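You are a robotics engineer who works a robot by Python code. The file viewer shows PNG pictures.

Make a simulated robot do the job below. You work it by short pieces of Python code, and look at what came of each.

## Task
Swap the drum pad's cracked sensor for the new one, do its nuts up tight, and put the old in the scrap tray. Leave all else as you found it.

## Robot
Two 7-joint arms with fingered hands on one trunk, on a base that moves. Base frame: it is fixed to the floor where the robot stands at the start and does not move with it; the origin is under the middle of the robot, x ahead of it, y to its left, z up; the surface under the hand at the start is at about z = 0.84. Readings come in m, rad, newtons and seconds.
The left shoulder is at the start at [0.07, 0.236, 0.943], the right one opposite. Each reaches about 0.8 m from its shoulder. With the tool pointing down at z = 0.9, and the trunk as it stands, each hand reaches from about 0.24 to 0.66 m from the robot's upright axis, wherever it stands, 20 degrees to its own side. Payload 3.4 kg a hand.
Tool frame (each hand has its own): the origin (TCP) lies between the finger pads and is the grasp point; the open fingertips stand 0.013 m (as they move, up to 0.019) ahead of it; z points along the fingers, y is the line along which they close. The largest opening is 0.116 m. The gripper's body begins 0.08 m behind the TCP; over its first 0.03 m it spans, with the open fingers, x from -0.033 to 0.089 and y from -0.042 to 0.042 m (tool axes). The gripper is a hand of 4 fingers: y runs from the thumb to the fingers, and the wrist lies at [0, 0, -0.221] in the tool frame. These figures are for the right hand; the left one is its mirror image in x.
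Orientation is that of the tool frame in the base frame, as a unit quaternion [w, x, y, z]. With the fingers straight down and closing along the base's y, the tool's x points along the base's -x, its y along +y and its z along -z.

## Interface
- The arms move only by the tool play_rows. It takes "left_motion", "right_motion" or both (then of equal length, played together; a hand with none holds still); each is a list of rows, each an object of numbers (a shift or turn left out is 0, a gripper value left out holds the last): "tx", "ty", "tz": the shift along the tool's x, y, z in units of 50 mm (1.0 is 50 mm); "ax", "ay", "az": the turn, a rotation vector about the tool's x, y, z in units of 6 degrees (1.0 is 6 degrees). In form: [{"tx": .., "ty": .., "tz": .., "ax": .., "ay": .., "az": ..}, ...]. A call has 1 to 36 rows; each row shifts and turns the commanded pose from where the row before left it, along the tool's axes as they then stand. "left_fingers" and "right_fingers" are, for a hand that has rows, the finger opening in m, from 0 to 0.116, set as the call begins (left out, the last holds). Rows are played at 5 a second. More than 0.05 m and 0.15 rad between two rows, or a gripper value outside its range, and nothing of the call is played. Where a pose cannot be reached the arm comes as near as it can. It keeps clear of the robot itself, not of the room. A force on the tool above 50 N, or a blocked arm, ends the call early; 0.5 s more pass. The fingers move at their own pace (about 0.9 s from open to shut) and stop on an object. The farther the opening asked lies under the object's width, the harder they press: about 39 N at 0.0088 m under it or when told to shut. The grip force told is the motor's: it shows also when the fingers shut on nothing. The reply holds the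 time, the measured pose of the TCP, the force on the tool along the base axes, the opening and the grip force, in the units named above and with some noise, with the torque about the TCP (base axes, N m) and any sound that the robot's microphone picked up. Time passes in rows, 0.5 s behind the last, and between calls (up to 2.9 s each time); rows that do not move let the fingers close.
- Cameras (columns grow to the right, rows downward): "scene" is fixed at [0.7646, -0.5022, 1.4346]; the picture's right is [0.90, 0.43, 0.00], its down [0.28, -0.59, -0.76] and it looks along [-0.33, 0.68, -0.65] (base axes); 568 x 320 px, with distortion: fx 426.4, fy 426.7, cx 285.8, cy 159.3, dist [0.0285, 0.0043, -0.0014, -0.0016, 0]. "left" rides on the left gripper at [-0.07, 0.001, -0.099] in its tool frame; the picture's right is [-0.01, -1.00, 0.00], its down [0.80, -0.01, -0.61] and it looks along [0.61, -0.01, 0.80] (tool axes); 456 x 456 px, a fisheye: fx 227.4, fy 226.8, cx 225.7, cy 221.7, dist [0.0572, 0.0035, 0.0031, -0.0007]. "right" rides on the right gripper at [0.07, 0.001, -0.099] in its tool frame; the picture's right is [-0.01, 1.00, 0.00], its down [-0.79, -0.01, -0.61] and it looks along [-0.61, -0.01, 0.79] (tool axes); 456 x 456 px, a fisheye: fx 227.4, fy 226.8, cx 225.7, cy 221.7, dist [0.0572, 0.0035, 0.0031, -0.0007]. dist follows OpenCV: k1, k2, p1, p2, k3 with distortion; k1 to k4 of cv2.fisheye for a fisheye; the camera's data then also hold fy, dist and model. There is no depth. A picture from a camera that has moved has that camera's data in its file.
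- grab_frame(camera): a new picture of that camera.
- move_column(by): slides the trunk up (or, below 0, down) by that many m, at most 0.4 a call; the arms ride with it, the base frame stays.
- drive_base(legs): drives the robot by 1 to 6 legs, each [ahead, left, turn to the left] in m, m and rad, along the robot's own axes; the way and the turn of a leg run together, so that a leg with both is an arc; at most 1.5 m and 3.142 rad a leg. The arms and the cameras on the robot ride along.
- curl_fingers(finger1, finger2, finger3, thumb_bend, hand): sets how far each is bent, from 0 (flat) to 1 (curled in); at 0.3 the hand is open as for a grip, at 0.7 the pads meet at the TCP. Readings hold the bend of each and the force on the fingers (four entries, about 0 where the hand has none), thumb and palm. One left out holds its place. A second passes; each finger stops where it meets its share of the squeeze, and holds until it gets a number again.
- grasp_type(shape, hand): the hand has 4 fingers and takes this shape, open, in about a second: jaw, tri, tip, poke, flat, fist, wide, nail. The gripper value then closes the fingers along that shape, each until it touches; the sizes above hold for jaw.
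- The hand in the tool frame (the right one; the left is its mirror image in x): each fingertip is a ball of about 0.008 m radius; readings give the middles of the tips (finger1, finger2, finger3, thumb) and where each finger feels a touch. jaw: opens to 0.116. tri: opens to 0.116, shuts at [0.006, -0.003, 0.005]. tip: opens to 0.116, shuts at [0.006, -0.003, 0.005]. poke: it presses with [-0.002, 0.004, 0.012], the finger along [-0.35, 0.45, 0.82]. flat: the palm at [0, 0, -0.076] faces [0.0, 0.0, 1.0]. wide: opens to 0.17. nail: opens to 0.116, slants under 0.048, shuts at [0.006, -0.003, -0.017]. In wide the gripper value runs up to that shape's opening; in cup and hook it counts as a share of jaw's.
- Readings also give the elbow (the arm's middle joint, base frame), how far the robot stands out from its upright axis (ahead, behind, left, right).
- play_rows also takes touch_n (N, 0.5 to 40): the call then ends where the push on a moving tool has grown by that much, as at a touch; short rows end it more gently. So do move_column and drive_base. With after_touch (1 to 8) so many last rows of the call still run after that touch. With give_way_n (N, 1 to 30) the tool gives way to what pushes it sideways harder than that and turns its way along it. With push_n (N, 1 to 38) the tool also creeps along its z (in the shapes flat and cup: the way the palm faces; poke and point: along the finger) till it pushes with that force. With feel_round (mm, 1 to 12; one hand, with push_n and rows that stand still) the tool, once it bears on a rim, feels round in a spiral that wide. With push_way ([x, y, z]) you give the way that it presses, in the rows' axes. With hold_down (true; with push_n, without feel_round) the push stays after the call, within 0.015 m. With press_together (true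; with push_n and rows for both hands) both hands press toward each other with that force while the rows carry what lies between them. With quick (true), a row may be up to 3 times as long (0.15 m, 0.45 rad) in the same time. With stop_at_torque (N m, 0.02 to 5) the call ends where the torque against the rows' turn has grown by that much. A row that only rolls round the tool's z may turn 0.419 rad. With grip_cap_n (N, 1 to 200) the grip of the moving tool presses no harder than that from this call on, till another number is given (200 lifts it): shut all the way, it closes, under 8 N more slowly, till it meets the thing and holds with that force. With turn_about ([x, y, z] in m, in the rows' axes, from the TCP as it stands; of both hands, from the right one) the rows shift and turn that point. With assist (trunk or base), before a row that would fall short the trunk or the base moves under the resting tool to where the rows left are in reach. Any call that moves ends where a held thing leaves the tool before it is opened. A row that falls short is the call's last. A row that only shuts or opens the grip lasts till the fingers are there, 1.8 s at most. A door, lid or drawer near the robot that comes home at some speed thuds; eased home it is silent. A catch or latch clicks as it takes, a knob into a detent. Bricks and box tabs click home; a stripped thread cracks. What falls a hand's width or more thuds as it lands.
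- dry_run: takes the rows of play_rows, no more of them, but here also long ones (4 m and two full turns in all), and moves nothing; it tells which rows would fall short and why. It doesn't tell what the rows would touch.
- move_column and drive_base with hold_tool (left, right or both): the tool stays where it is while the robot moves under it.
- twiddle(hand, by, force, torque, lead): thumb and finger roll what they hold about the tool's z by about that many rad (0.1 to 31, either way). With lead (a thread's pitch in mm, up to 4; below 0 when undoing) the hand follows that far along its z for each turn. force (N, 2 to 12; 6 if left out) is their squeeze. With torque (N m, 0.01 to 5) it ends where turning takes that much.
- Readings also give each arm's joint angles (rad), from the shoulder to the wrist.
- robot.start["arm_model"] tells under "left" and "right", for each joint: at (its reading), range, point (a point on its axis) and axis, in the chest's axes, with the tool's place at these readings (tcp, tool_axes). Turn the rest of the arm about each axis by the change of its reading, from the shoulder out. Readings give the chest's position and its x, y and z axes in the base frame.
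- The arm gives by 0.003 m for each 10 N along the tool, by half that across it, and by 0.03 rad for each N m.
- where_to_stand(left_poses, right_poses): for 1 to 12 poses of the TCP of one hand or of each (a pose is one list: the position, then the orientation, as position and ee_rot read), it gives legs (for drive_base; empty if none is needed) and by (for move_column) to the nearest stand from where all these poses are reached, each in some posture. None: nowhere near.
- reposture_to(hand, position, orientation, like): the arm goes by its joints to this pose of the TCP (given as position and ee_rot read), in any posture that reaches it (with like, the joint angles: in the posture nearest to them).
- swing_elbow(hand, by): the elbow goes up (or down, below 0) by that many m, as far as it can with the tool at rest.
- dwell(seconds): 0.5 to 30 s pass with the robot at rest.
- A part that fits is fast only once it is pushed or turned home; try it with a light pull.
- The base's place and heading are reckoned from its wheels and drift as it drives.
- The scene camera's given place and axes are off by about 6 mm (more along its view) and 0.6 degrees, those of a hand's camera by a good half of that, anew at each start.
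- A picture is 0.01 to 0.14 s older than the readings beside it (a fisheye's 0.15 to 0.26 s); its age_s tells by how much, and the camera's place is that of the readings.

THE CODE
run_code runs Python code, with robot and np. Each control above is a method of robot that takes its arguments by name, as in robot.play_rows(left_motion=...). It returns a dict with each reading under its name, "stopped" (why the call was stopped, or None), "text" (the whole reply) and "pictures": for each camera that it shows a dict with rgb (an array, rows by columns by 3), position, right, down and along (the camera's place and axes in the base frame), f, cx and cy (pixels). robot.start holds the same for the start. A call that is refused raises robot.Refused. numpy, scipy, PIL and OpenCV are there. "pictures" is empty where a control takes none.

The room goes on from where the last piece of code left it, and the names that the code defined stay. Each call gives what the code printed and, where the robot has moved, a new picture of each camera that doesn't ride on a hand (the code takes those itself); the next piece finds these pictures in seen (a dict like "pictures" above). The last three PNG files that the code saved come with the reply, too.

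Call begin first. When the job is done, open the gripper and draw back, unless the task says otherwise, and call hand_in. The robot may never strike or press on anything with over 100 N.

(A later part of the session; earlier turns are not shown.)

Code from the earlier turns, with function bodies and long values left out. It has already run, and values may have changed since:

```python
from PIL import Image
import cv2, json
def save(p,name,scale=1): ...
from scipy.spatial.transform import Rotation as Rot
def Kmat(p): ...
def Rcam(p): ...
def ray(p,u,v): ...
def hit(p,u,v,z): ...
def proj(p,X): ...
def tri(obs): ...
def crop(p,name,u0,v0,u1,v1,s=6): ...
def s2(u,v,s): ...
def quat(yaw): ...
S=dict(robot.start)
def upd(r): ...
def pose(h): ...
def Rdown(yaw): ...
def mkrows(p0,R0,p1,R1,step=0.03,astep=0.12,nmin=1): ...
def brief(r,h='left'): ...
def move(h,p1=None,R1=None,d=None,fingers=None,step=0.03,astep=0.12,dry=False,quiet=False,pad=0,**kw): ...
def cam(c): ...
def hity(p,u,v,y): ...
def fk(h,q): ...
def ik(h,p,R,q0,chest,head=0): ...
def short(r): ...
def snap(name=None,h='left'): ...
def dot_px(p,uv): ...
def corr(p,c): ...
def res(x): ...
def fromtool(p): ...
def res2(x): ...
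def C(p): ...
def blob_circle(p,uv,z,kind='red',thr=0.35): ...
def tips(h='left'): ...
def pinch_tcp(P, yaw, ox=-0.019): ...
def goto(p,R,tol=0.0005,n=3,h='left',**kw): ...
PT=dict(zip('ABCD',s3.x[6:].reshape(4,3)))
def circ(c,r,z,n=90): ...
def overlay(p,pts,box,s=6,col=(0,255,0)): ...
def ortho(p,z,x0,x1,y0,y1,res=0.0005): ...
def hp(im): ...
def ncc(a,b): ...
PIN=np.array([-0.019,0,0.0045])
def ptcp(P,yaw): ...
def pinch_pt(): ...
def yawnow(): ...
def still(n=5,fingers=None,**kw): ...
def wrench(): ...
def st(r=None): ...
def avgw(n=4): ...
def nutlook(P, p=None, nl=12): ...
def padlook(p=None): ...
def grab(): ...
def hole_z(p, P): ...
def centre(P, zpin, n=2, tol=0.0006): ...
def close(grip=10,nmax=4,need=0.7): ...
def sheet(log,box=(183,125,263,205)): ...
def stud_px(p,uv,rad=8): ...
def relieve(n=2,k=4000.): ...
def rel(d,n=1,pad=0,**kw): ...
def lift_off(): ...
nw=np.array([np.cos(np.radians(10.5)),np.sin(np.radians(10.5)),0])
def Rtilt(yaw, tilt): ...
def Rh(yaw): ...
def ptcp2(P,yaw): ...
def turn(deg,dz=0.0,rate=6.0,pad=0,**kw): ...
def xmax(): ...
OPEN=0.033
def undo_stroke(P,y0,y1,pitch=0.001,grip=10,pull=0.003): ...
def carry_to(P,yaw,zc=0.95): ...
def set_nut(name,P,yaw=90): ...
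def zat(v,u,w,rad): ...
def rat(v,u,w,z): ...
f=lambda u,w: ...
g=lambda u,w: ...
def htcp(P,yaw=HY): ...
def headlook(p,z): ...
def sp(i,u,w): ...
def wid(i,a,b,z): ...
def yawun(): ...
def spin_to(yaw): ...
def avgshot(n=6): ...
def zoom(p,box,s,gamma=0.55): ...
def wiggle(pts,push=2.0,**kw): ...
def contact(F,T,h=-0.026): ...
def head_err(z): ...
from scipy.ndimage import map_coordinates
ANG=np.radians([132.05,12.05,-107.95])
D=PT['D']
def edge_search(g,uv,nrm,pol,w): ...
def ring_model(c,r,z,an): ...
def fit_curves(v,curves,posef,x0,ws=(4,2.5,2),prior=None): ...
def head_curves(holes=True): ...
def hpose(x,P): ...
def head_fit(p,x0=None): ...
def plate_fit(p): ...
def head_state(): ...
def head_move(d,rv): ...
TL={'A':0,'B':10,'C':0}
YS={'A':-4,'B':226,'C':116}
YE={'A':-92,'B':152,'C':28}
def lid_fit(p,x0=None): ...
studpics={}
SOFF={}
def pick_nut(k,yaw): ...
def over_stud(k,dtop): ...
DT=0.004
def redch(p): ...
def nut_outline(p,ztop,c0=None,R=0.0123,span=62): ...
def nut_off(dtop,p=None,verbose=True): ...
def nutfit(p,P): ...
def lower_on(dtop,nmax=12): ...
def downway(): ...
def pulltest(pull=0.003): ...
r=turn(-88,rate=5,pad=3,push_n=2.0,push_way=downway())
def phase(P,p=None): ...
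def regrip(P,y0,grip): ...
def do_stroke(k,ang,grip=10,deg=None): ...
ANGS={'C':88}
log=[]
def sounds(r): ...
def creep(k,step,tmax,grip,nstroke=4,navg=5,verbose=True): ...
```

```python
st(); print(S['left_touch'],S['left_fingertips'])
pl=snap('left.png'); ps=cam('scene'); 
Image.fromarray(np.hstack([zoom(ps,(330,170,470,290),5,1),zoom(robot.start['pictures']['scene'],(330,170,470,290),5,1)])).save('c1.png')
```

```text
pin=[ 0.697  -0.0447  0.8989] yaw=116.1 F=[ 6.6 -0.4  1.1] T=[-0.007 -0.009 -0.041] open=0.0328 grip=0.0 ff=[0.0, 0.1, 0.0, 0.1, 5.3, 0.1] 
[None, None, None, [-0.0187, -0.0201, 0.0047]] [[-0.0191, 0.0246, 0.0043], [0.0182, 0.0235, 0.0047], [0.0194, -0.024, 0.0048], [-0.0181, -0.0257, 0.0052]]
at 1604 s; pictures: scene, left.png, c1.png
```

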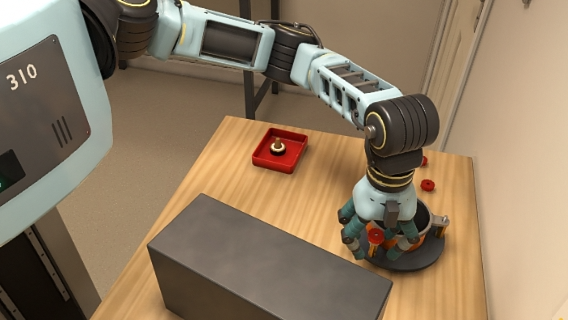

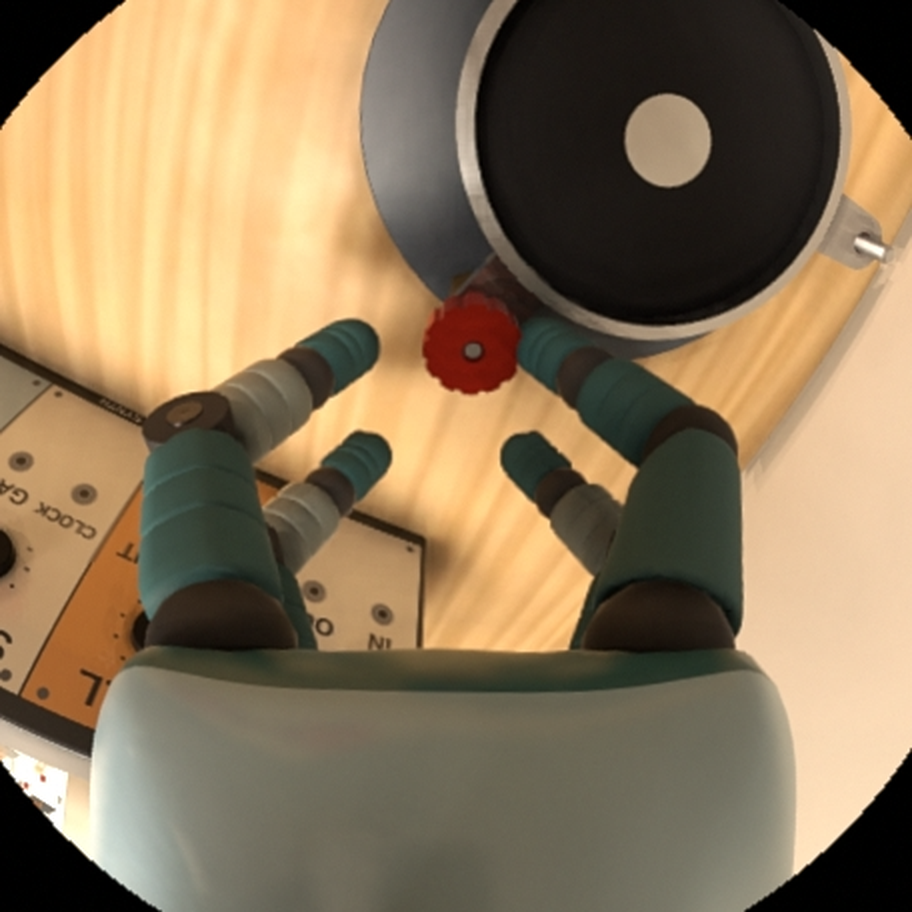

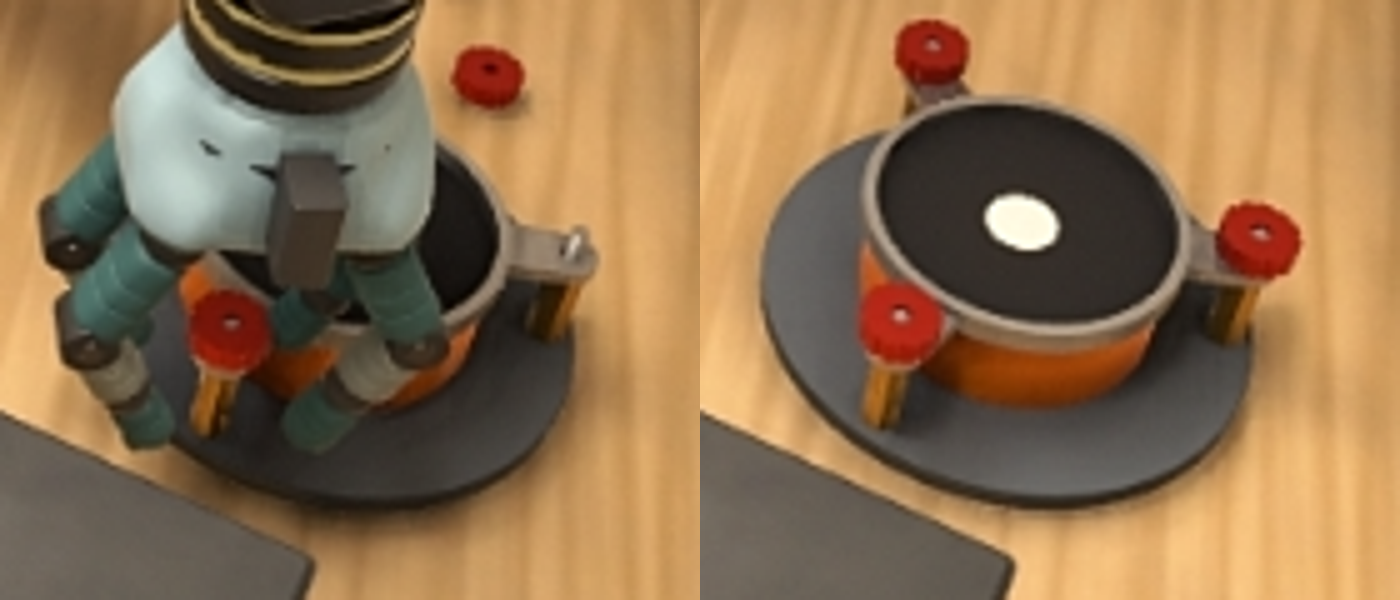

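```python
r=rel([0.0055,0.0025,0],4,3); st(r)
r=rel([0,0,0.04],6,touch_n=4); st(r)
pv2=[]
for pos,yaw in [([0.72,0.02,0.965],100),([0.70,0.03,0.965],45),([0.735,0.03,0.965],160)]:
    goto(pos,Rdown(yaw),n=0,fingers=0.09); pv2.append(snap())
Image.fromarray(np.hstack([zoom(p,(110,20,350,260),2,1) for p in pv2])).save('m.png')
```

```text
pin=[ 0.6992 -0.0422  0.8993] yaw=116.0 F=[-0.3  0.1  0.2] T=[ 0.016 -0.013 -0.004] open=0.0326 grip=0.0 ff=[0.0, 0.1, 0.0, 0.0, 0.1, 0.0] 
pin=[ 0.7017 -0.0434  0.9394] yaw=116.0 F=[-0.1  0.5 -0.1] T=[ 0.029 -0.02  -0.018] open=0.0325 grip=0.0 ff=[0.0, 0.0, 0.0, 0.0, 0.0, 0.0] 
t=1609.5 left p=[0.7199 0.021  0.9657] yaw=100.0 z=[ 0.002 -0.001 -1.   ] F=[-0.2, 0.2, 0.1] T=[0.0, 0.02, -0.04] open=0.0897 grip=0.1 stop=None
   | left joints allow a turn about the tool's z of: [3.665, -2.269]
t=1612.4 left p=[0.6984 0.0286 0.965 ] yaw=45.0 z=[-0.003  0.001 -1.   ] F=[0.0, -0.3, -0.3] T=[-0.02, -0.03, 0.02] open=0.0897 grip=0.0 stop=None
   | left joints allow a turn about the tool's z of: [2.793, -3.142]
t=1616.9 left p=[0.7338 0.0298 0.9644] yaw=160.0 z=[ 0.005  0.005 -1.   ] F=[0.0, 0.2, 0.4] T=[0.01, 0.0, -0.03] open=0.0897 grip=0.1 stop=None
   | left joints allow a turn about the tool's z of: [4.712, -1.222]
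at 1617 s; pictures: scene, m.png
```

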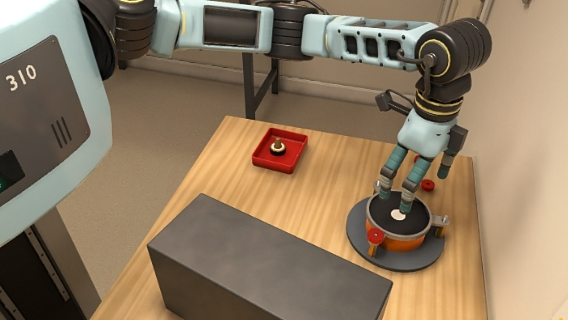

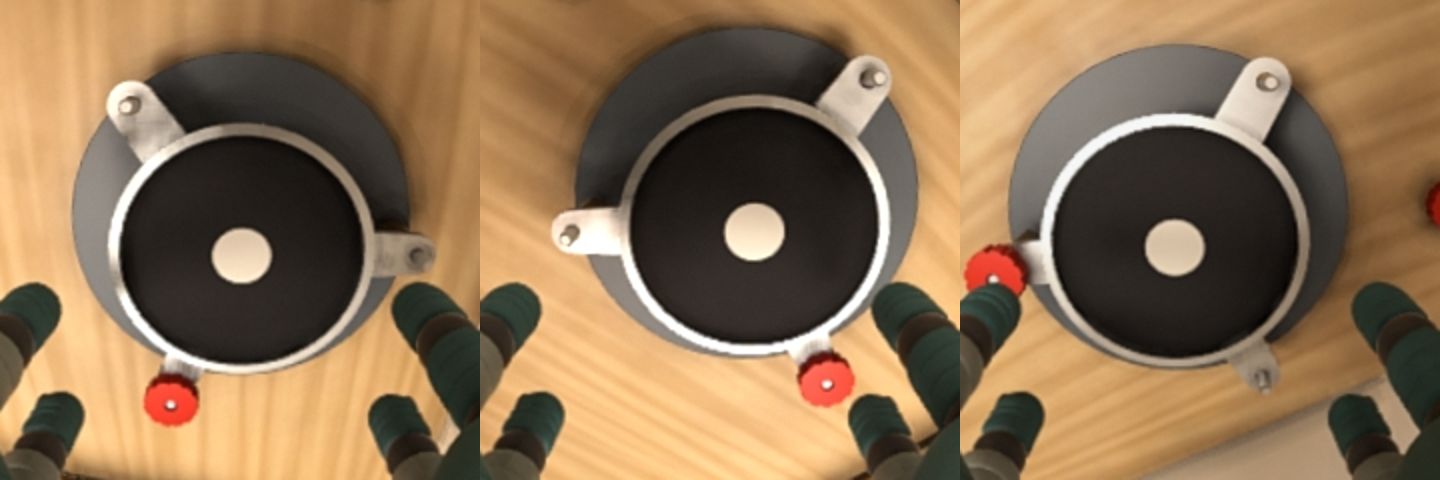

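```python
PT0={k:v.copy() for k,v in PT.items()}
man2=[{'A':(127,105),'B':(422,257),'C':(170,405),'D':(242,256)},{'A':(567-480,238),'B':(878-480,77),'C':(826-480,384),'D':(754-480,232)},{'A':(1270-960,81),'B':(1263-960,384),'C':(993-960,280),'D':(1174-960,247)}]
Pn={}
for k in 'ABCD':
    z=0.887 if k=='D' else 0.9022
    pts=[hit(C(p),110+(m_[k][0]+.5)/2-.5,20+(m_[k][1]+.5)/2-.5,z) for p,m_ in zip(pv2,man2)]
    Pn[k]=np.mean(pts,0); print(k,Pn[k],np.std(pts,0),(Pn[k]-PT0[k])*1000)
cn=np.mean([Pn[k] for k in 'ABC'],0)
print(cn,[round(np.degrees(np.arctan2(*(Pn[k]-cn)[1::-1])),1) for k in 'ABC'], 'wall gap B',0.866-Pn['B']@nw)
```

```text
A [0.6735 0.0819 0.9022] [0.0014 0.0002 0.    ] [ 5.4227  0.5235 -0.1491]
B [0.7938 0.0475 0.9022] [0.0021 0.0012 0.    ] [ 3.8734  5.6066 -0.8225]
C [ 0.7039 -0.0431  0.9022] [0.0005 0.0003 0.    ] [ 8.9979  0.9837 -0.2893]
D [0.7239 0.0285 0.887 ] [0.0009 0.0002 0.    ] [6.2001 2.1444 0.049 ]
[0.7237 0.0288 0.9022] [np.float64(133.4), np.float64(14.9), np.float64(-105.4)] wall gap B 0.07679656403787471
at 1617 s; pictures: none, as the robot has not moved
```

```python
def set_pad(c,rot):
    global D,PADROT
    PADROT=rot
    for k,a in zip('ABC',ANG): PT[k]=np.array([c[0]+0.074*np.cos(a+np.radians(rot)),c[1]+0.074*np.sin(a+np.radians(rot)),0.9025])
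    PT['D']=np.array([c[0],c[1],0.887]); D=PT['D']
set_pad([0.7240,0.0283],2.3); print(PT)
def nut_find(p,ztop):
    # blob first, then outline; raises if unsure
    v=C(p); pt,Rt=p['tool']; pin=pt+Rt.apply(PIN); uv=proj(v,np.r_[pin[:2],ztop])[0]
    m=cv2.morphologyEx((redch(p)>115).astype(np.uint8),cv2.MORPH_CLOSE,np.ones((13,13),np.uint8))
    m=cv2.morphologyEx(m,cv2.MORPH_OPEN,cv2.getStructuringElement(cv2.MORPH_ELLIPSE,(15,15)))
    n,l,stt,cc=cv2.connectedComponentsWithStats(m); i=1+np.argmin([np.hypot(*(cc[j]-uv)) for j in range(1,n)])
    ys,xs=np.nonzero(l==i); vb=ys.max(); rad=abs(proj(v,np.r_[pin[:2],ztop]+0.0123*Rt.apply([0,1,0]))[0][0]-uv[0])
    u0=xs[ys>vb-0.8*rad].mean(); c0=hit(v,u0,vb-0.86*rad,ztop)
    c,e=nut_outline(p,ztop,c0=c0[:2],span=60)
    if not(e<0.9) or np.linalg.norm(c-c0)>0.003: raise RuntimeError(f'nut fit unsure {e} {c} {c0}')
    return c
def nutfit(p,P): return nut_find(p,P[2])
def phase(P,p=None):
    if p is None: p=grab()
    v=C(p); c=nut_find(p,P[2]); rc=redch(p).astype(np.float32)
    a0=np.arctan2(*(c[:2]-v['position'][:2])[::-1]); an=a0+np.radians(np.arange(-60,60,1.0))
    prof=np.mean([map_coordinates(rc,proj(v,np.c_[c[0]+rr*np.cos(an),c[1]+rr*np.sin(an),np.full(len(an),P[2])])[:,::-1].T,order=1) for rr in np.arange(0.0114,0.0132,0.0003)],0)
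    prof-=np.polyval(np.polyfit(an-a0,prof,2),an-a0)
    return np.degrees(np.angle(np.sum(prof*np.exp(12j*an))))/12
def turn(deg,dz=0.0,rate=6.0,pad=0,about=None,shift=None,**kw):
    n=max(1,int(np.ceil(abs(deg)/rate))); a=Rh(0).inv().apply([0,0,1]); R=pose('left')[1]
    w=a*deg/n; d=np.array([0,0,dz],float)+(np.r_[shift[:2],0] if shift is not None else 0); rows=[]
    for i in range(n):
        t=R.inv().apply(d/n)/0.05; R=R*Rot.from_rotvec(np.radians(w))
        rows.append(dict(ax=float(w[0]/6),ay=float(w[1]/6),az=float(w[2]/6),tx=float(t[0]),ty=float(t[1]),tz=float(t[2])))
    ab=[-0.0187,0,0.0045] if about is None else [float(x) for x in about]
    return upd(robot.play_rows(left_motion=rows+[{'tx':0.0}]*pad,turn_about=ab,**kw))
def nut_in_tool(P):
    p=grab(); c=nut_find(p,P[2]); pt,Rt=p['tool']; c[2]=(pt+Rt.apply(PIN))[2]; return Rt.inv().apply(c-pt)
def regrip(P,y0,grip):
    still(4,fingers=0.035); dy=(y0-yawnow()+180)%360-180
    if abs(dy)>1:
        r=turn(dy,rate=8,about=nut_in_tool(P))
        if short(r) or r['stopped']: brief(r); raise RuntimeError('back stroke ended')
    e=centre(P,P[2]-0.003,n=3); close(grip); return e
def creep(k,step,tmax,grip,nstroke=4,navg=5,verbose=True,limit=1e9):
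    for s in range(nstroke):
        P=PT[k].copy(); P[2]+=max(0,0.003-0.001*ANGS[k]/360)
        regrip(P,YS[k],grip); ph=phase(P); done=0; ab=nut_in_tool(P); F,T=avgw(2); Fm=0
        if np.linalg.norm((ab-PIN)[:2])>0.003: raise RuntimeError(f'off centre {ab}')
        while done+step<=YS[k]-YE[k]:
            r=turn(-step,rate=4 if step<15 else 6,pad=1,about=ab,shift=F/5000 if np.linalg.norm(F[:2])>0.8 else None,dz=-0.001*step/360); done+=step
            if short(r): raise RuntimeError('short')
            F,T=avgw(navg); Fm=max(Fm,np.linalg.norm(F[:2])); ph1=phase(P); d=-((ph1-ph+step+15)%30-15-step); ph=ph1; ANGS[k]+=d
            tz=T[2]-np.cross(pose('left')[1].apply(ab-PIN),F)[2]
            if verbose: print(k,round(ANGS[k],1),'turned',round(d,1),'F',F.round(1),'Tz',tz.round(3),'ph',round(ph,1),sounds(r) or '',r['stopped'] or '')
            if tz>tmax or r['stopped'] or sounds(r): return True
        print('  stroke end',k,round(ANGS[k]),'Tz',tz.round(3),'Fmax',round(Fm,1),'ab',((ab-PIN)*1000).round(1),'pad',padlook()[:2])
        if ANGS[k]>limit: break
    return False
YS={'A':-2,'B':226,'C':117}; YE={'A':-90,'B':154,'C':29}
CUR='C'; TILT=0; P=PT['C']
goto(ptcp2([P[0],P[1],0.94],YS['C']),Rh(YS['C']),n=0,fingers=0.035)
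print(centre(P,0.915)); r=rel([0,0,-0.0155],6,1,touch_n=3); st(r)
print(creep('C',8,0.075,16,nstroke=2,navg=6)); pl=snap('left.png')
```

```text
{'A': array([0.6723, 0.0812, 0.9025]), 'B': array([0.7957, 0.0466, 0.9025]), 'C': array([ 0.704 , -0.043 ,  0.9025]), 'D': array([0.724 , 0.0283, 0.887 ])}
t=1619.4 left p=[ 0.7127 -0.0605  0.9454] yaw=116.7 z=[ 0.001  0.002 -1.   ] F=[0.1, 0.0, -0.5] T=[0.04, 0.03, 0.0] open=0.0348 grip=0.1 stop=None
   | left joints allow a turn about the tool's z of: [4.189, -1.745]
[-0.0001  0.0012 -0.0007]
pin=[ 0.7037 -0.0424  0.8994] yaw=116.7 F=[ 0.2 -0.4 -0.5] T=[ 0.01  -0.015 -0.   ] open=0.0351 grip=0.1 ff=[0.0, 0.0, 0.0, 0.0, 0.0, 0.0] 
C 1098.5 turned 5.2 F [1.6 0.3 0.1] Tz 0.029 ph -11.0  
C 1105.9 turned 7.4 F [-1.6  1.3  0. ] Tz 0.044 ph 11.6  
C 1114.1 turned 8.3 F [-1.4 -0.8 -0.1] Tz 0.045 ph 3.4  
C 1122.6 turned 8.4 F [-1.4  1.4 -0. ] Tz 0.046 ph -5.1  
C 1129.8 turned 7.2 F [-1.   0.   0.1] Tz 0.044 ph -12.3  
C 1137.7 turned 7.9 F [-0.3  1.6 -0.4] Tz 0.062 ph 9.8  
C 1144.6 turned 6.9 F [-0.1 -0.1  0.2] Tz 0.082 ph 2.9  
True
at 1656 s; pictures: scene, left.png
```

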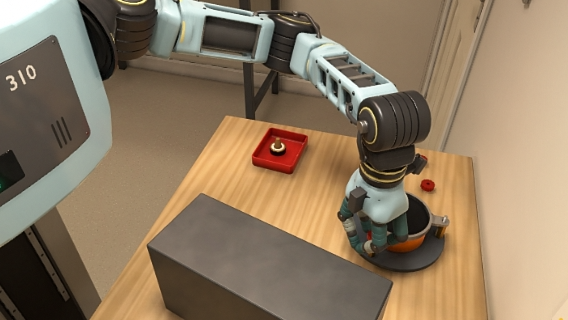

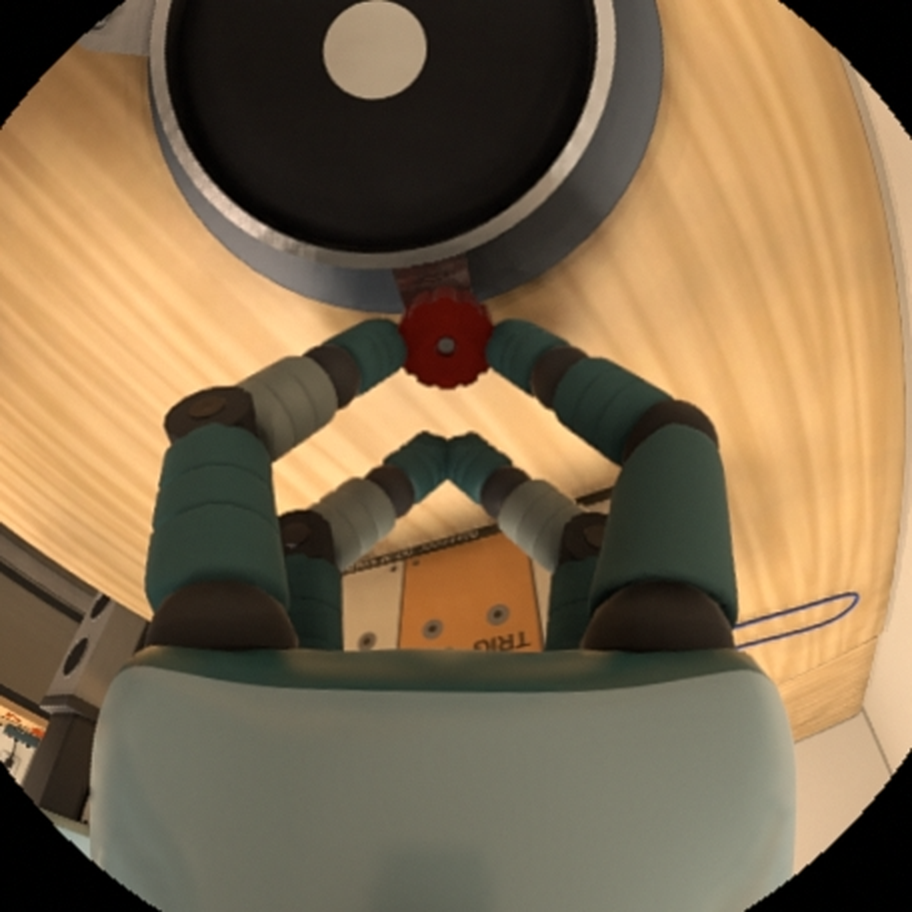

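```python
still(4,fingers=0.035); rel([0,0,0.04],6,touch_n=4)
for k in 'AB':
    CUR=k; TILT=TL[k]; y=YS[k]; P=PT[k]
    r=move('left',[0.70,0.04,0.98],Rdown(yawun()),quiet=True,fingers=0.033); spin_to(y)
    goto(ptcp2([P[0]-(0.025 if k=='B' else 0),P[1],0.945],y),Rh(y),n=0,astep=0.14)
    goto(ptcp2([P[0],P[1],0.9125],y),Rh(y),n=1,step=0.008,touch_n=4); print(xmax())
    studpics[k]=avgshot(3); print(k,lid_fit(studpics[k]))
    rel([-0.025 if k=='B' else 0,0,0.04],3)
Image.fromarray(np.hstack([zoom(studpics[k],(203,140,243,185),15,0.8) for k in 'AB'])).save('m.png')
```

```text
t=1663.3 left p=[0.6514 0.0825 0.9509] yaw=-2.1 z=[-0.002  0.004 -1.   ] F=[-0.3, 0.4, 0.3] T=[-0.03, 0.03, -0.02] open=0.0342 grip=0.0 stop=None
   | left joints allow a turn about the tool's z of: [1.92, -4.014]
t=1665.7 left p=[0.6539 0.0818 0.9169] yaw=-1.9 z=[-0.    -0.002 -1.   ] F=[0.5, 0.3, -0.5] T=[-0.01, -0.03, 0.01] open=0.0342 grip=0.1 stop=None
   | left joints allow a turn about the tool's z of: [1.745, -4.014]
0.749
A (array([0.7261, 0.0284, 0.891 ]), np.float64(0.1998751339788115))
t=1677.4 left p=[0.7827 0.0574 0.9527] yaw=-134.0 z=[ 0.126  0.121 -0.985] F=[0.6, 0.4, -0.8] T=[0.02, -0.02, 0.01] open=0.0339 grip=0.1 stop=None
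   | left joints allow a turn about the tool's z of: [5.76, -0.175]
t=1680.3 left p=[0.8086 0.0604 0.9211] yaw=-133.7 z=[ 0.112  0.117 -0.987] F=[0.1, 0.5, -0.6] T=[-0.02, 0.03, 0.02] open=0.0339 grip=0.1 stop=None
   | left joints allow a turn about the tool's z of: [5.76, -0.349]
0.868
B (array([0.7241, 0.0278, 0.8921]), np.float64(0.2047719626286282))
at 1683 s; pictures: scene, m.png
```

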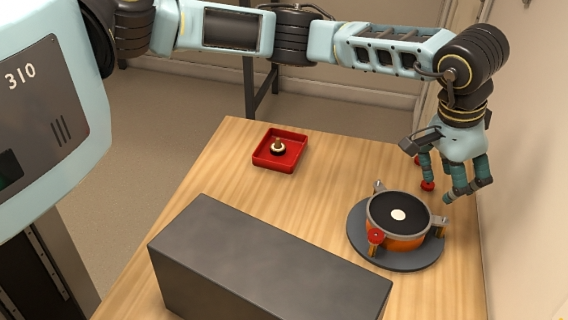

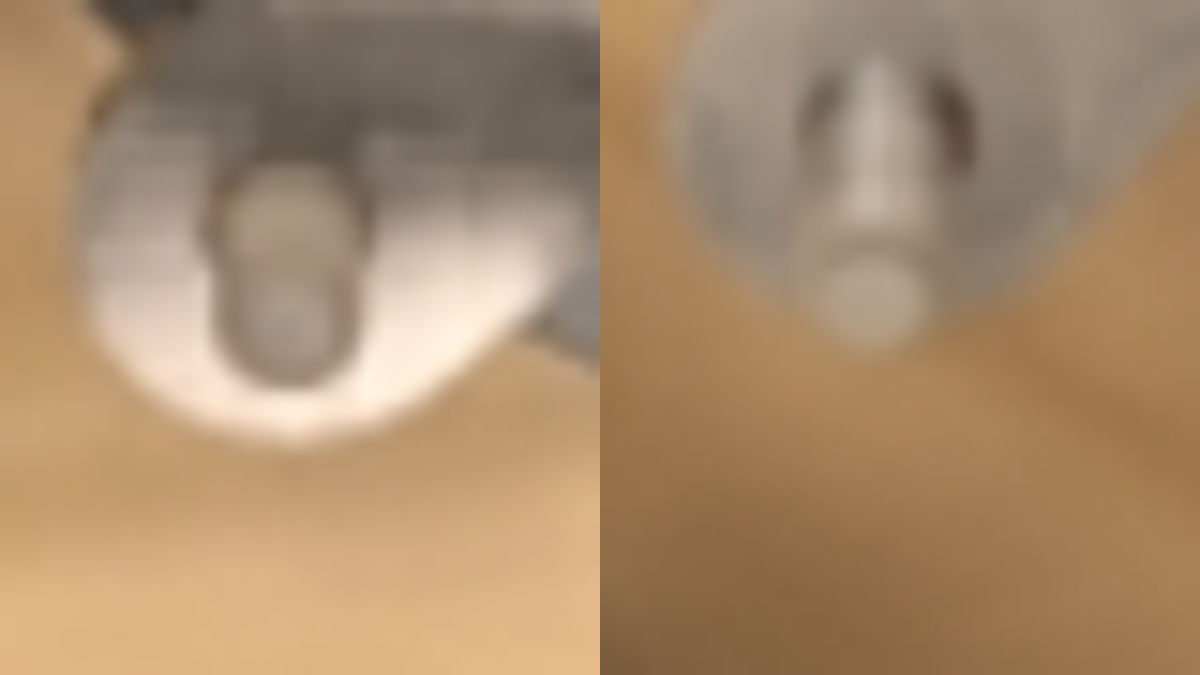

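```python
for k,(u,w) in {'A':(288,332),'B':(272,303)}.items():
    CUR=k; x,e=lid_fit(studpics[k]); s_top=hit(C(studpics[k]),203+(u+.5)/15-.5,140+(w+.5)/15-.5,x[2]+0.0113); SOFF[k]=s_top-x; print(k,s_top,SOFF[k],np.linalg.norm(SOFF[k][:2]))
CUR='B'; TILT=10
ptab=pick_nut('B',192)
```

```text
A [0.675  0.0817 0.9023] [-0.0511  0.0533  0.0113] 0.07387989201278963
B [0.7968 0.0459 0.9034] [0.0728 0.0181 0.0113] 0.07496732719429144
t=1685.9 left p=[0.7718 0.1696 0.936 ] yaw=-167.9 z=[ 0.16   0.039 -0.986] F=[0.0, -0.5, -0.3] T=[0.01, -0.02, 0.0] open=0.0379 grip=0.0 stop=None
   | left joints allow a turn about the tool's z of: [4.887, -1.047]
t=1687.2 left p=[0.7732 0.17   0.8794] yaw=-167.7 z=[ 0.174  0.037 -0.984] F=[0.4, -0.4, 1.4] T=[0.05, -0.03, -0.02] open=0.0379 grip=0.1 stop=None
   | left joints allow a turn about the tool's z of: [4.887, -1.047]
e [-0.0009  0.0004  0.0002]
e [ 0.0002 -0.0002  0.0005]
pin=[0.7554 0.1661 0.85  ] yaw=-167.6 F=[-0.3 -0.6  0.8] T=[-0.022 -0.006 -0.009] open=0.0379 grip=0.0 ff=[0.0, 0.1, 0.0, 0.0, 0.0, 0.0] 
pin=[0.7555 0.1659 0.8502] yaw=-167.6 F=[ 0.1 -0.8  0.7] T=[ 0.019  0.009 -0.024] open=0.0185 grip=10.2 ff=[9.2, 0.0, 0.1, 0.1, 9.2, 0.0] 
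[[-0.0185, 0.0102, 0.004], None, None, [-0.0184, -0.0137, 0.0041]]
pin=[0.7556 0.166  0.8574] yaw=-167.6 F=[ 0.2 -1.   0.2] T=[-0.041  0.008 -0.018] open=0.0184 grip=10.0 ff=[9.1, 0.0, 0.0, 0.1, 8.9, 0.1]
at 1694 s; pictures: scene, m.png
```

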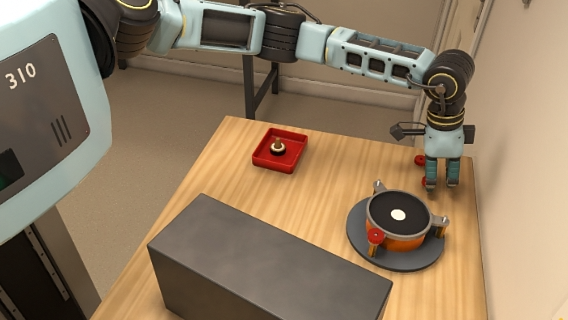

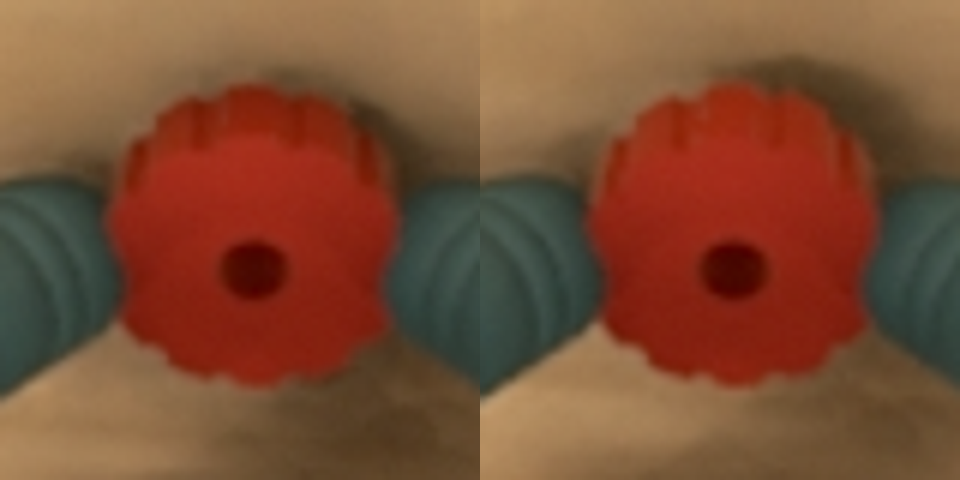

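```python
DT=0.003
p=over_stud('B',DT); print(xmax())
off,gap,p=lower_on(DT)
save(p,'left.png',2); Image.fromarray(zoom(p,(183,120,263,210),9,0.7)).save('m.png')
```

```text
t=1697.7 left p=[0.7832 0.0693 0.947 ] yaw=-167.8 z=[ 0.172  0.04  -0.984] F=[0.2, 0.1, -0.5] T=[0.0, 0.01, 0.0] open=0.0184 grip=10.0 stop=None
   | left joints allow a turn about the tool's z of: [5.061, -0.873]
t=1701.2 left p=[0.8081 0.0597 0.9323] yaw=-133.9 z=[ 0.119  0.127 -0.985] F=[-0.3, 0.1, -0.1] T=[0.04, 0.01, -0.01] open=0.0184 grip=9.7 stop=None
   | left joints allow a turn about the tool's z of: [5.76, -0.349]
   px [225.2 175.4] off mm [-1.88  2.94] gap mm 13.9 rms 0.52 0.18
   px [224.1 175.8] off mm [ 2.19 -0.89] gap mm 3.2 rms 0.5 0.19
   px [224.5 175.7] off mm [ 0.46 -0.27] gap mm 2.1 rms 0.49 0.19
   px [224.5 175.7] off mm [-0.17  0.12] gap mm 2.2 rms 0.53 0.21
0.86
   px [224.5 175.7] off mm [-0.17  0.11] gap mm 2.2 rms 0.54 0.21
[0.7979 0.0439 0.9121] [-0.16, 0.21, 0.08] [-0.2, -0.1, 0.1] None
   px [225.2 175.3] off mm [-0.39  0.13] gap mm 0.4 rms 0.45 0.19
[0.796  0.0445 0.911 ] [0.01, 0.01, 0.22] [-0.1, -0.6, 0.0] None
   px [225.3 175.4] off mm [-0.32 -0.27] gap mm -1.0 rms 0.45 0.19
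[0.7963 0.044  0.9103] [-0.32, -0.6, 2.22] [-0.1, -0.3, 2.8] None
   px [225.2 176.4] off mm [-0.27  0.03] gap mm -1.7 rms 0.46 0.22
at 1709 s; pictures: scene, left.png, m.png
```

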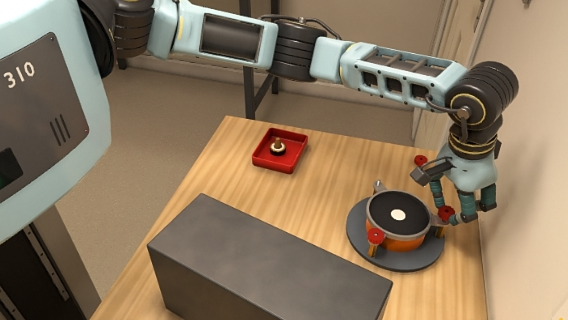

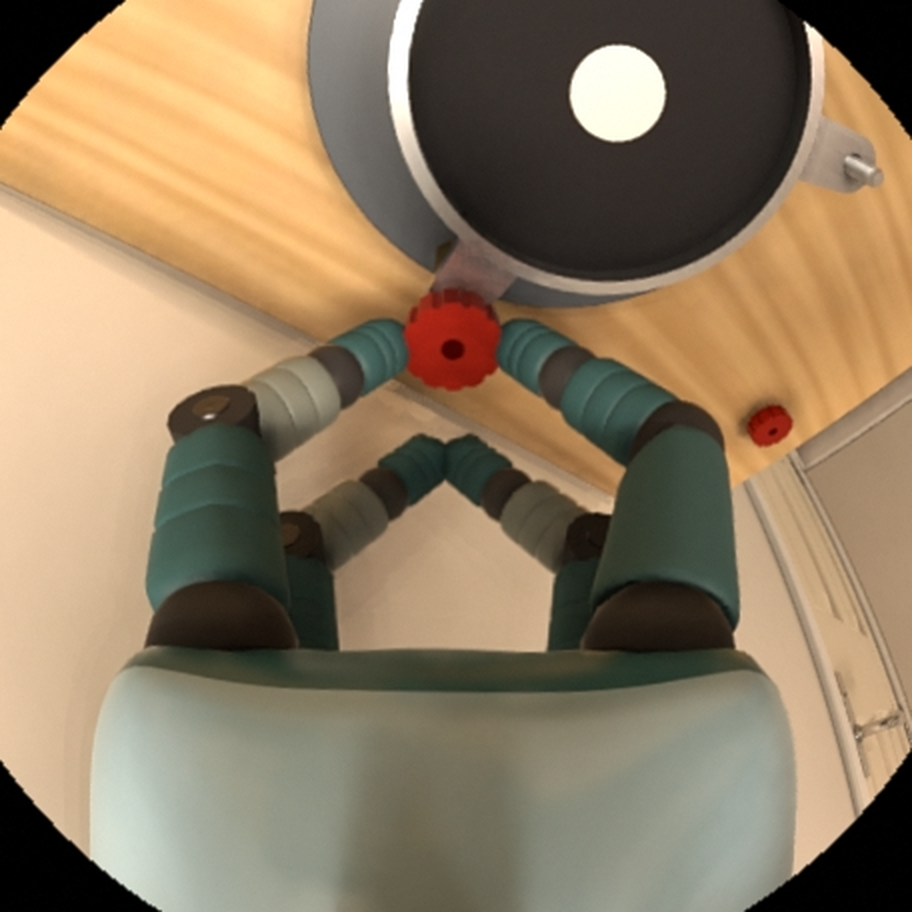

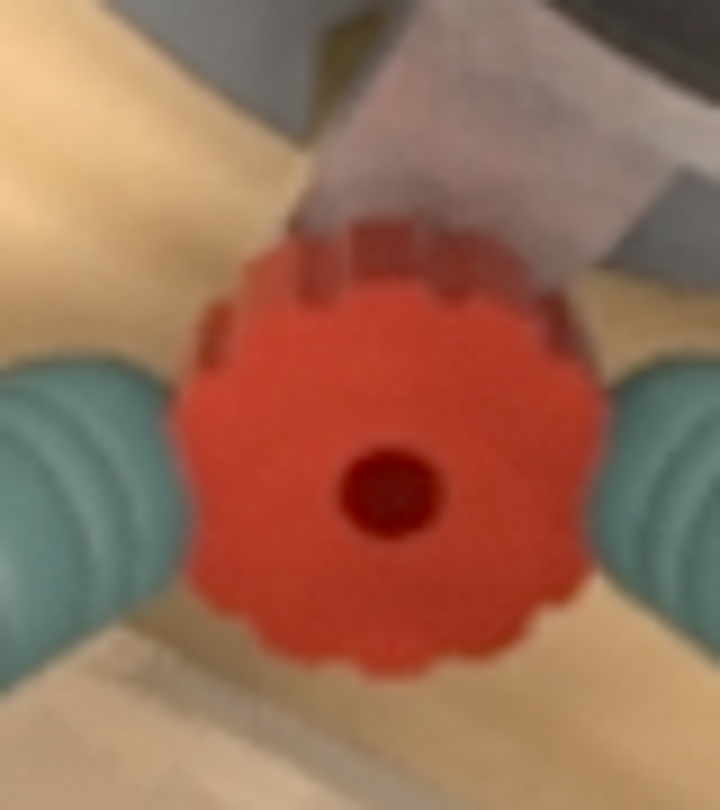

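```python
def nut_off(dtop,p=None,verbose=True):
    if p is None: p=grab()
    pt,Rt=p['tool']; pin=pt+Rt.apply(PIN)
    nb,e1=nut_outline(p,pin[2]+dtop); uv0=proj(C(p),nb)[0]; uv=stud_px(p,uv0,rad=8)
    if uv is not None and np.linalg.norm(uv-uv0)<3: nb=hit(C(p),*uv,pin[2]+dtop)
    x,e=lid_fit(p); stud=x+SOFF[CUR]; off=nb[:2]-stud[:2]; gap=nb[2]-0.0125-stud[2]
    if verbose: print('   px',uv0.round(1),None if uv is None else uv.round(1),'off mm',(off*1000).round(2),'gap mm',round(gap*1000,1))
    return off,gap,p
off,gap,p=nut_off(DT)
r=rel([0,0,0.0022],2,2); off,gap,p=nut_off(DT)
for i in range(2):
    r=rel([-off[0],-off[1],0],1,3); off,gap,p=nut_off(DT)
    if np.linalg.norm(off)<0.0003: break
off,gap,p=lower_on(DT)
Image.fromarray(zoom(p,(183,120,263,210),9,0.7)).save('m.png')
```

```text
px [225.2 176.4] [226.1 174.5] off mm [-1.48 -0.55] gap mm -1.7
   px [225.1 175.4] [226.1 174.4] off mm [-1.16  0.2 ] gap mm -0.9
   px [225.1 175.3] [226.1 174.4] off mm [ 0.19 -0.55] gap mm -0.4
   px [224.4 175.6] [225.  174.5] off mm [ 0.61 -0.72] gap mm -0.5
   px [224.4 175.6] [225.  174.5] off mm [ 0.6  -0.74] gap mm -0.5
[0.7968 0.0444 0.9113] [0.18, 0.2, -0.07] [-0.5, 1.0, -0.2] None
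   px [224.4 175.6] [224.9 174.6] off mm [-0.    0.44] gap mm -1.2
[0.7972 0.0454 0.9104] [0.22, -0.01, -0.05] [-0.2, -0.8, 0.1] None
   px [224.4 175.9] [224.9 174.5] off mm [-0.13  0.54] gap mm -3.0
[0.7962 0.0439 0.9073] [0.07, 0.24, -0.14] [0.5, -0.1, 0.0] None
   px [224.4 176.1] [224.8 174.4] off mm [ 0.16 -0.1 ] gap mm -4.7
[0.797  0.0444 0.9056] [0.11, 0.08, -0.16] [-0.1, -0.3, 0.7] None
   px [224.4 175.9] [224.8 174.4] off mm [-0.07  0.47] gap mm -5.8
[0.7984 0.0451 0.9045] [0.06, -0.03, -0.06] [-0.1, 0.8, 0.0] None
   px [224.3 175.6] [224.8 174.4] off mm [0.59 0.63] gap mm -7.2
[0.7978 0.0458 0.903 ] [0.11, 0.1, -0.01] [-1.0, 0.5, -0.2] None
   px [224.4 175.6] [224.8 174.3] off mm [0.32 0.86] gap mm -9.0
[0.7983 0.0471 0.9029] [-0.3, 0.69, -0.51] [1.3, 0.6, 0.4] touch
   px [224.4 175.6] [224.8 174.4] off mm [0.61 0.83] gap mm -10.3
at 1722 s; pictures: scene, m.png
```

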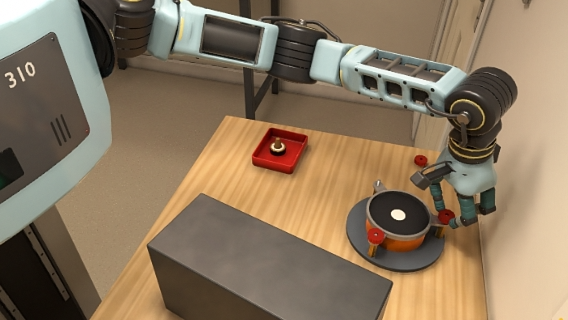

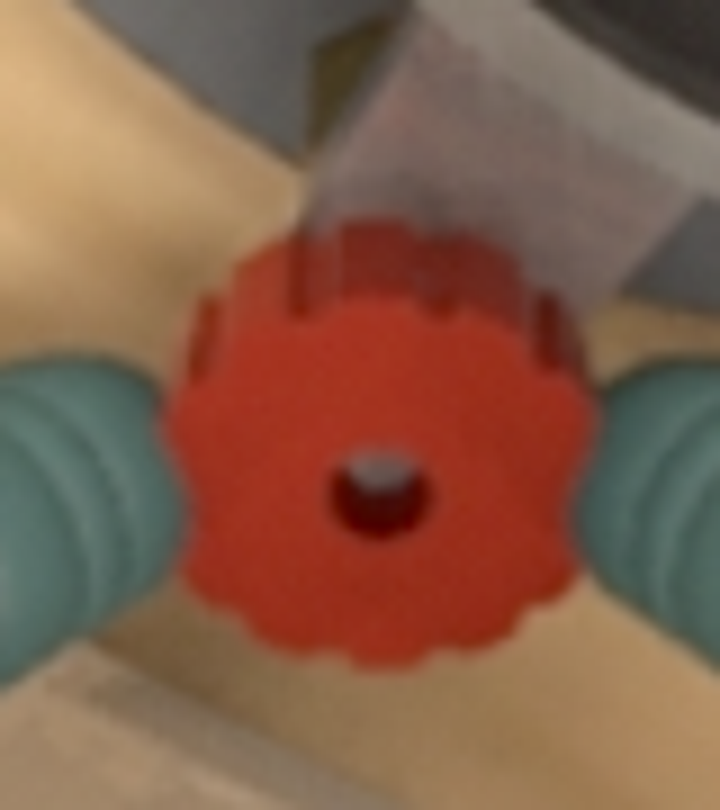

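```python
def start_thread(k,total,parts=3):
    r=wiggle([np.zeros(3)]*8,2.0); st(r); off,gap,p=nut_off(DT)
    P=PT[k].copy(); P[2]=pinch_pt()[2]+DT; ab=nut_in_tool(P); F=np.zeros(3)
    for i in range(parts):
        r=turn(-total/parts,rate=5,pad=2,about=ab,shift=F/5000,push_n=2.0,push_way=downway()); F,T=avgw(3); print(F.round(1),T.round(3),r['stopped'],sounds(r))
    relieve(); return pulltest()
ok=start_thread('B',70); print(ok); ANGS['B']=66
YS['B']=222; YE['B']=156
def regrip(P,y0,grip):
    still(4,fingers=0.033); dy=(y0-yawnow()+180)%360-180
    if abs(dy)>1:
        r=turn(dy,rate=8,about=nut_in_tool(P))
        if short(r) or r['stopped']: brief(r); raise RuntimeError('back stroke ended')
    e=centre(P,P[2]-0.003,n=3); close(grip); return e
if ok: print(creep('B',22,0.075,10,nstroke=13,navg=2,verbose=False,limit=880))
pl=snap('left.png')
```

```text
pin=[0.7976 0.0455 0.8999] yaw=-133.9 F=[ 0.4 -0.3  1.1] T=[-0.063 -0.001 -0.049] open=0.0176 grip=10.1 ff=[10.3, 0.1, 0.0, 0.0, 10.2, 0.1] 
   px [224.3 176.5] [224.7 175.1] off mm [0.86 1.08] gap mm -10.8
[ 1.5 -0.7  0.9] [ 0.011 -0.003  0.028] None []
[ 0.3 -2.3  1. ] [-0.012 -0.013  0.031] None []
[ 0.2 -3.   1.4] [-0.014 -0.009  0.019] None []
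pull [ 1.11 -1.38  2.94] [-0.34 -0.8  -3.86]
True
  stroke end B 131 Tz 0.037 Fmax 2.6 ab [ 1.1 -0.5  0.2] pad [0.7235 0.0282]
  stroke end B 193 Tz 0.008 Fmax 1.9 ab [0.6 0.2 0.1] pad [0.7235 0.028 ]
  stroke end B 254 Tz 0.026 Fmax 2.7 ab [-0.3 -0.2 -0.1] pad [0.7241 0.0284]
  stroke end B 314 Tz 0.027 Fmax 1.1 ab [-0.9 -0.4 -0.2] pad [0.7229 0.0286]
  stroke end B 374 Tz -0.006 Fmax 1.1 ab [-0.3  1.  -0. ] pad [0.7244 0.0282]
  stroke end B 434 Tz 0.012 Fmax 0.9 ab [-1.7  0.2 -0.3] pad [0.7235 0.0295]
  stroke end B 494 Tz 0.017 Fmax 2.7 ab [-0.4  0.3 -0.1] pad [0.7242 0.0285]
  stroke end B 551 Tz 0.04 Fmax 1.1 ab [-0.8  0.3 -0.1] pad [0.7231 0.0274]
  stroke end B 613 Tz 0.02 Fmax 1.8 ab [-0.7  0.2 -0.1] pad [0.7235 0.0285]
  stroke end B 672 Tz 0.042 Fmax 0.7 ab [-0.7 -0.7 -0.1] pad [0.7231 0.0273]
  stroke end B 739 Tz 0.015 Fmax 2.3 ab [-2.3  0.2 -0.4] pad [0.7229 0.028 ]
  stroke end B 805 Tz 0.034 Fmax 2.8 ab [-1.5  0.9 -0.2] pad [0.7238 0.0274]
  stroke end B 869 Tz 0.035 Fmax 2.7 ab [-0.8  1.  -0.1] pad [0.723  0.0278]
False
at 1946 s; pictures: scene, left.png
```

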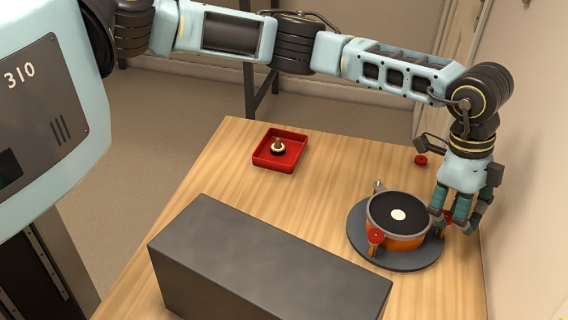

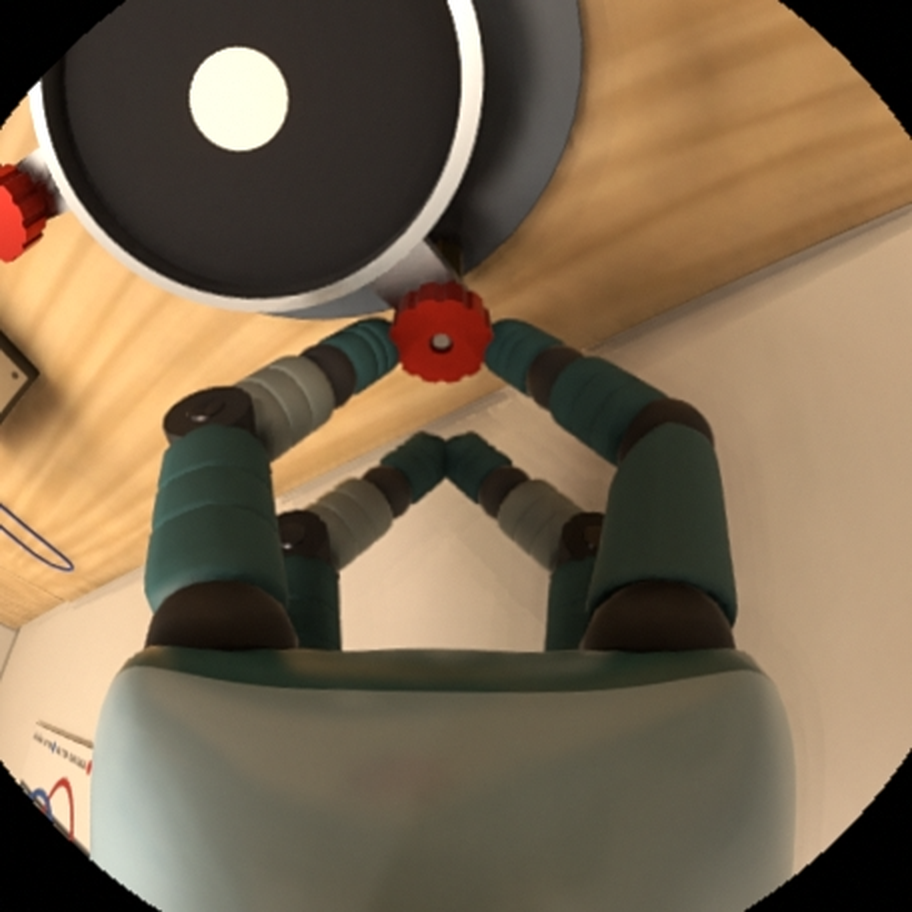

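```python
_nf=nut_find
def nut_find(p,ztop):
    c=_nf(p,ztop); v=C(p); uv0=proj(v,c)[0]; uv=stud_px(p,uv0,rad=8)
    if uv is not None and np.linalg.norm(uv-uv0)<4: c=hit(v,*uv,ztop)
    return c
print(creep('B',22,0.075,12,nstroke=2,navg=3,verbose=False,limit=980))
print(creep('B',11,0.072,16,nstroke=4,navg=6)); pl=snap('left.png')
```

```text
stroke end B 936 Tz 0.038 Fmax 2.3 ab [ 1.  -1.   0.2] pad [0.7239 0.0279]
  stroke end B 1000 Tz 0.02 Fmax 1.1 ab [-1.3  0.5 -0.2] pad [0.724  0.0267]
False
B 1008.7 turned 8.6 F [0.3 0.2 0.2] Tz 0.034 ph 0.1  
B 1019.4 turned 10.7 F [2.4 0.  0. ] Tz 0.017 ph -10.6  
B 1031.3 turned 11.9 F [-0.8 -1.   0.2] Tz 0.026 ph 7.5  
B 1041.7 turned 10.4 F [-1.4 -1.6  0.1] Tz 0.025 ph -2.9  
B 1051.4 turned 9.7 F [ 1.4 -1.7  0.2] Tz 0.03 ph -12.6  
B 1063.6 turned 12.2 F [0.5 1.5 0.3] Tz 0.039 ph 5.2  
  stroke end B 1064 Tz 0.039 Fmax 2.4 ab [-0.6  0.7 -0.1] pad [0.7234 0.0281]
B 1069.8 turned 6.2 F [-1.4  0.8  0.1] Tz 0.054 ph -0.8  
B 1081.8 turned 12.0 F [-1.5 -0.9  1. ] Tz 0.057 ph -12.8  
B 1091.4 turned 9.6 F [ 1.2 -2.2  1.7] Tz 0.022 ph 7.6  
B 1100.4 turned 9.0 F [-0.9 -0.4  1.6] Tz 0.097 ph -1.4  
True
at 2039 s; pictures: scene, left.png
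```

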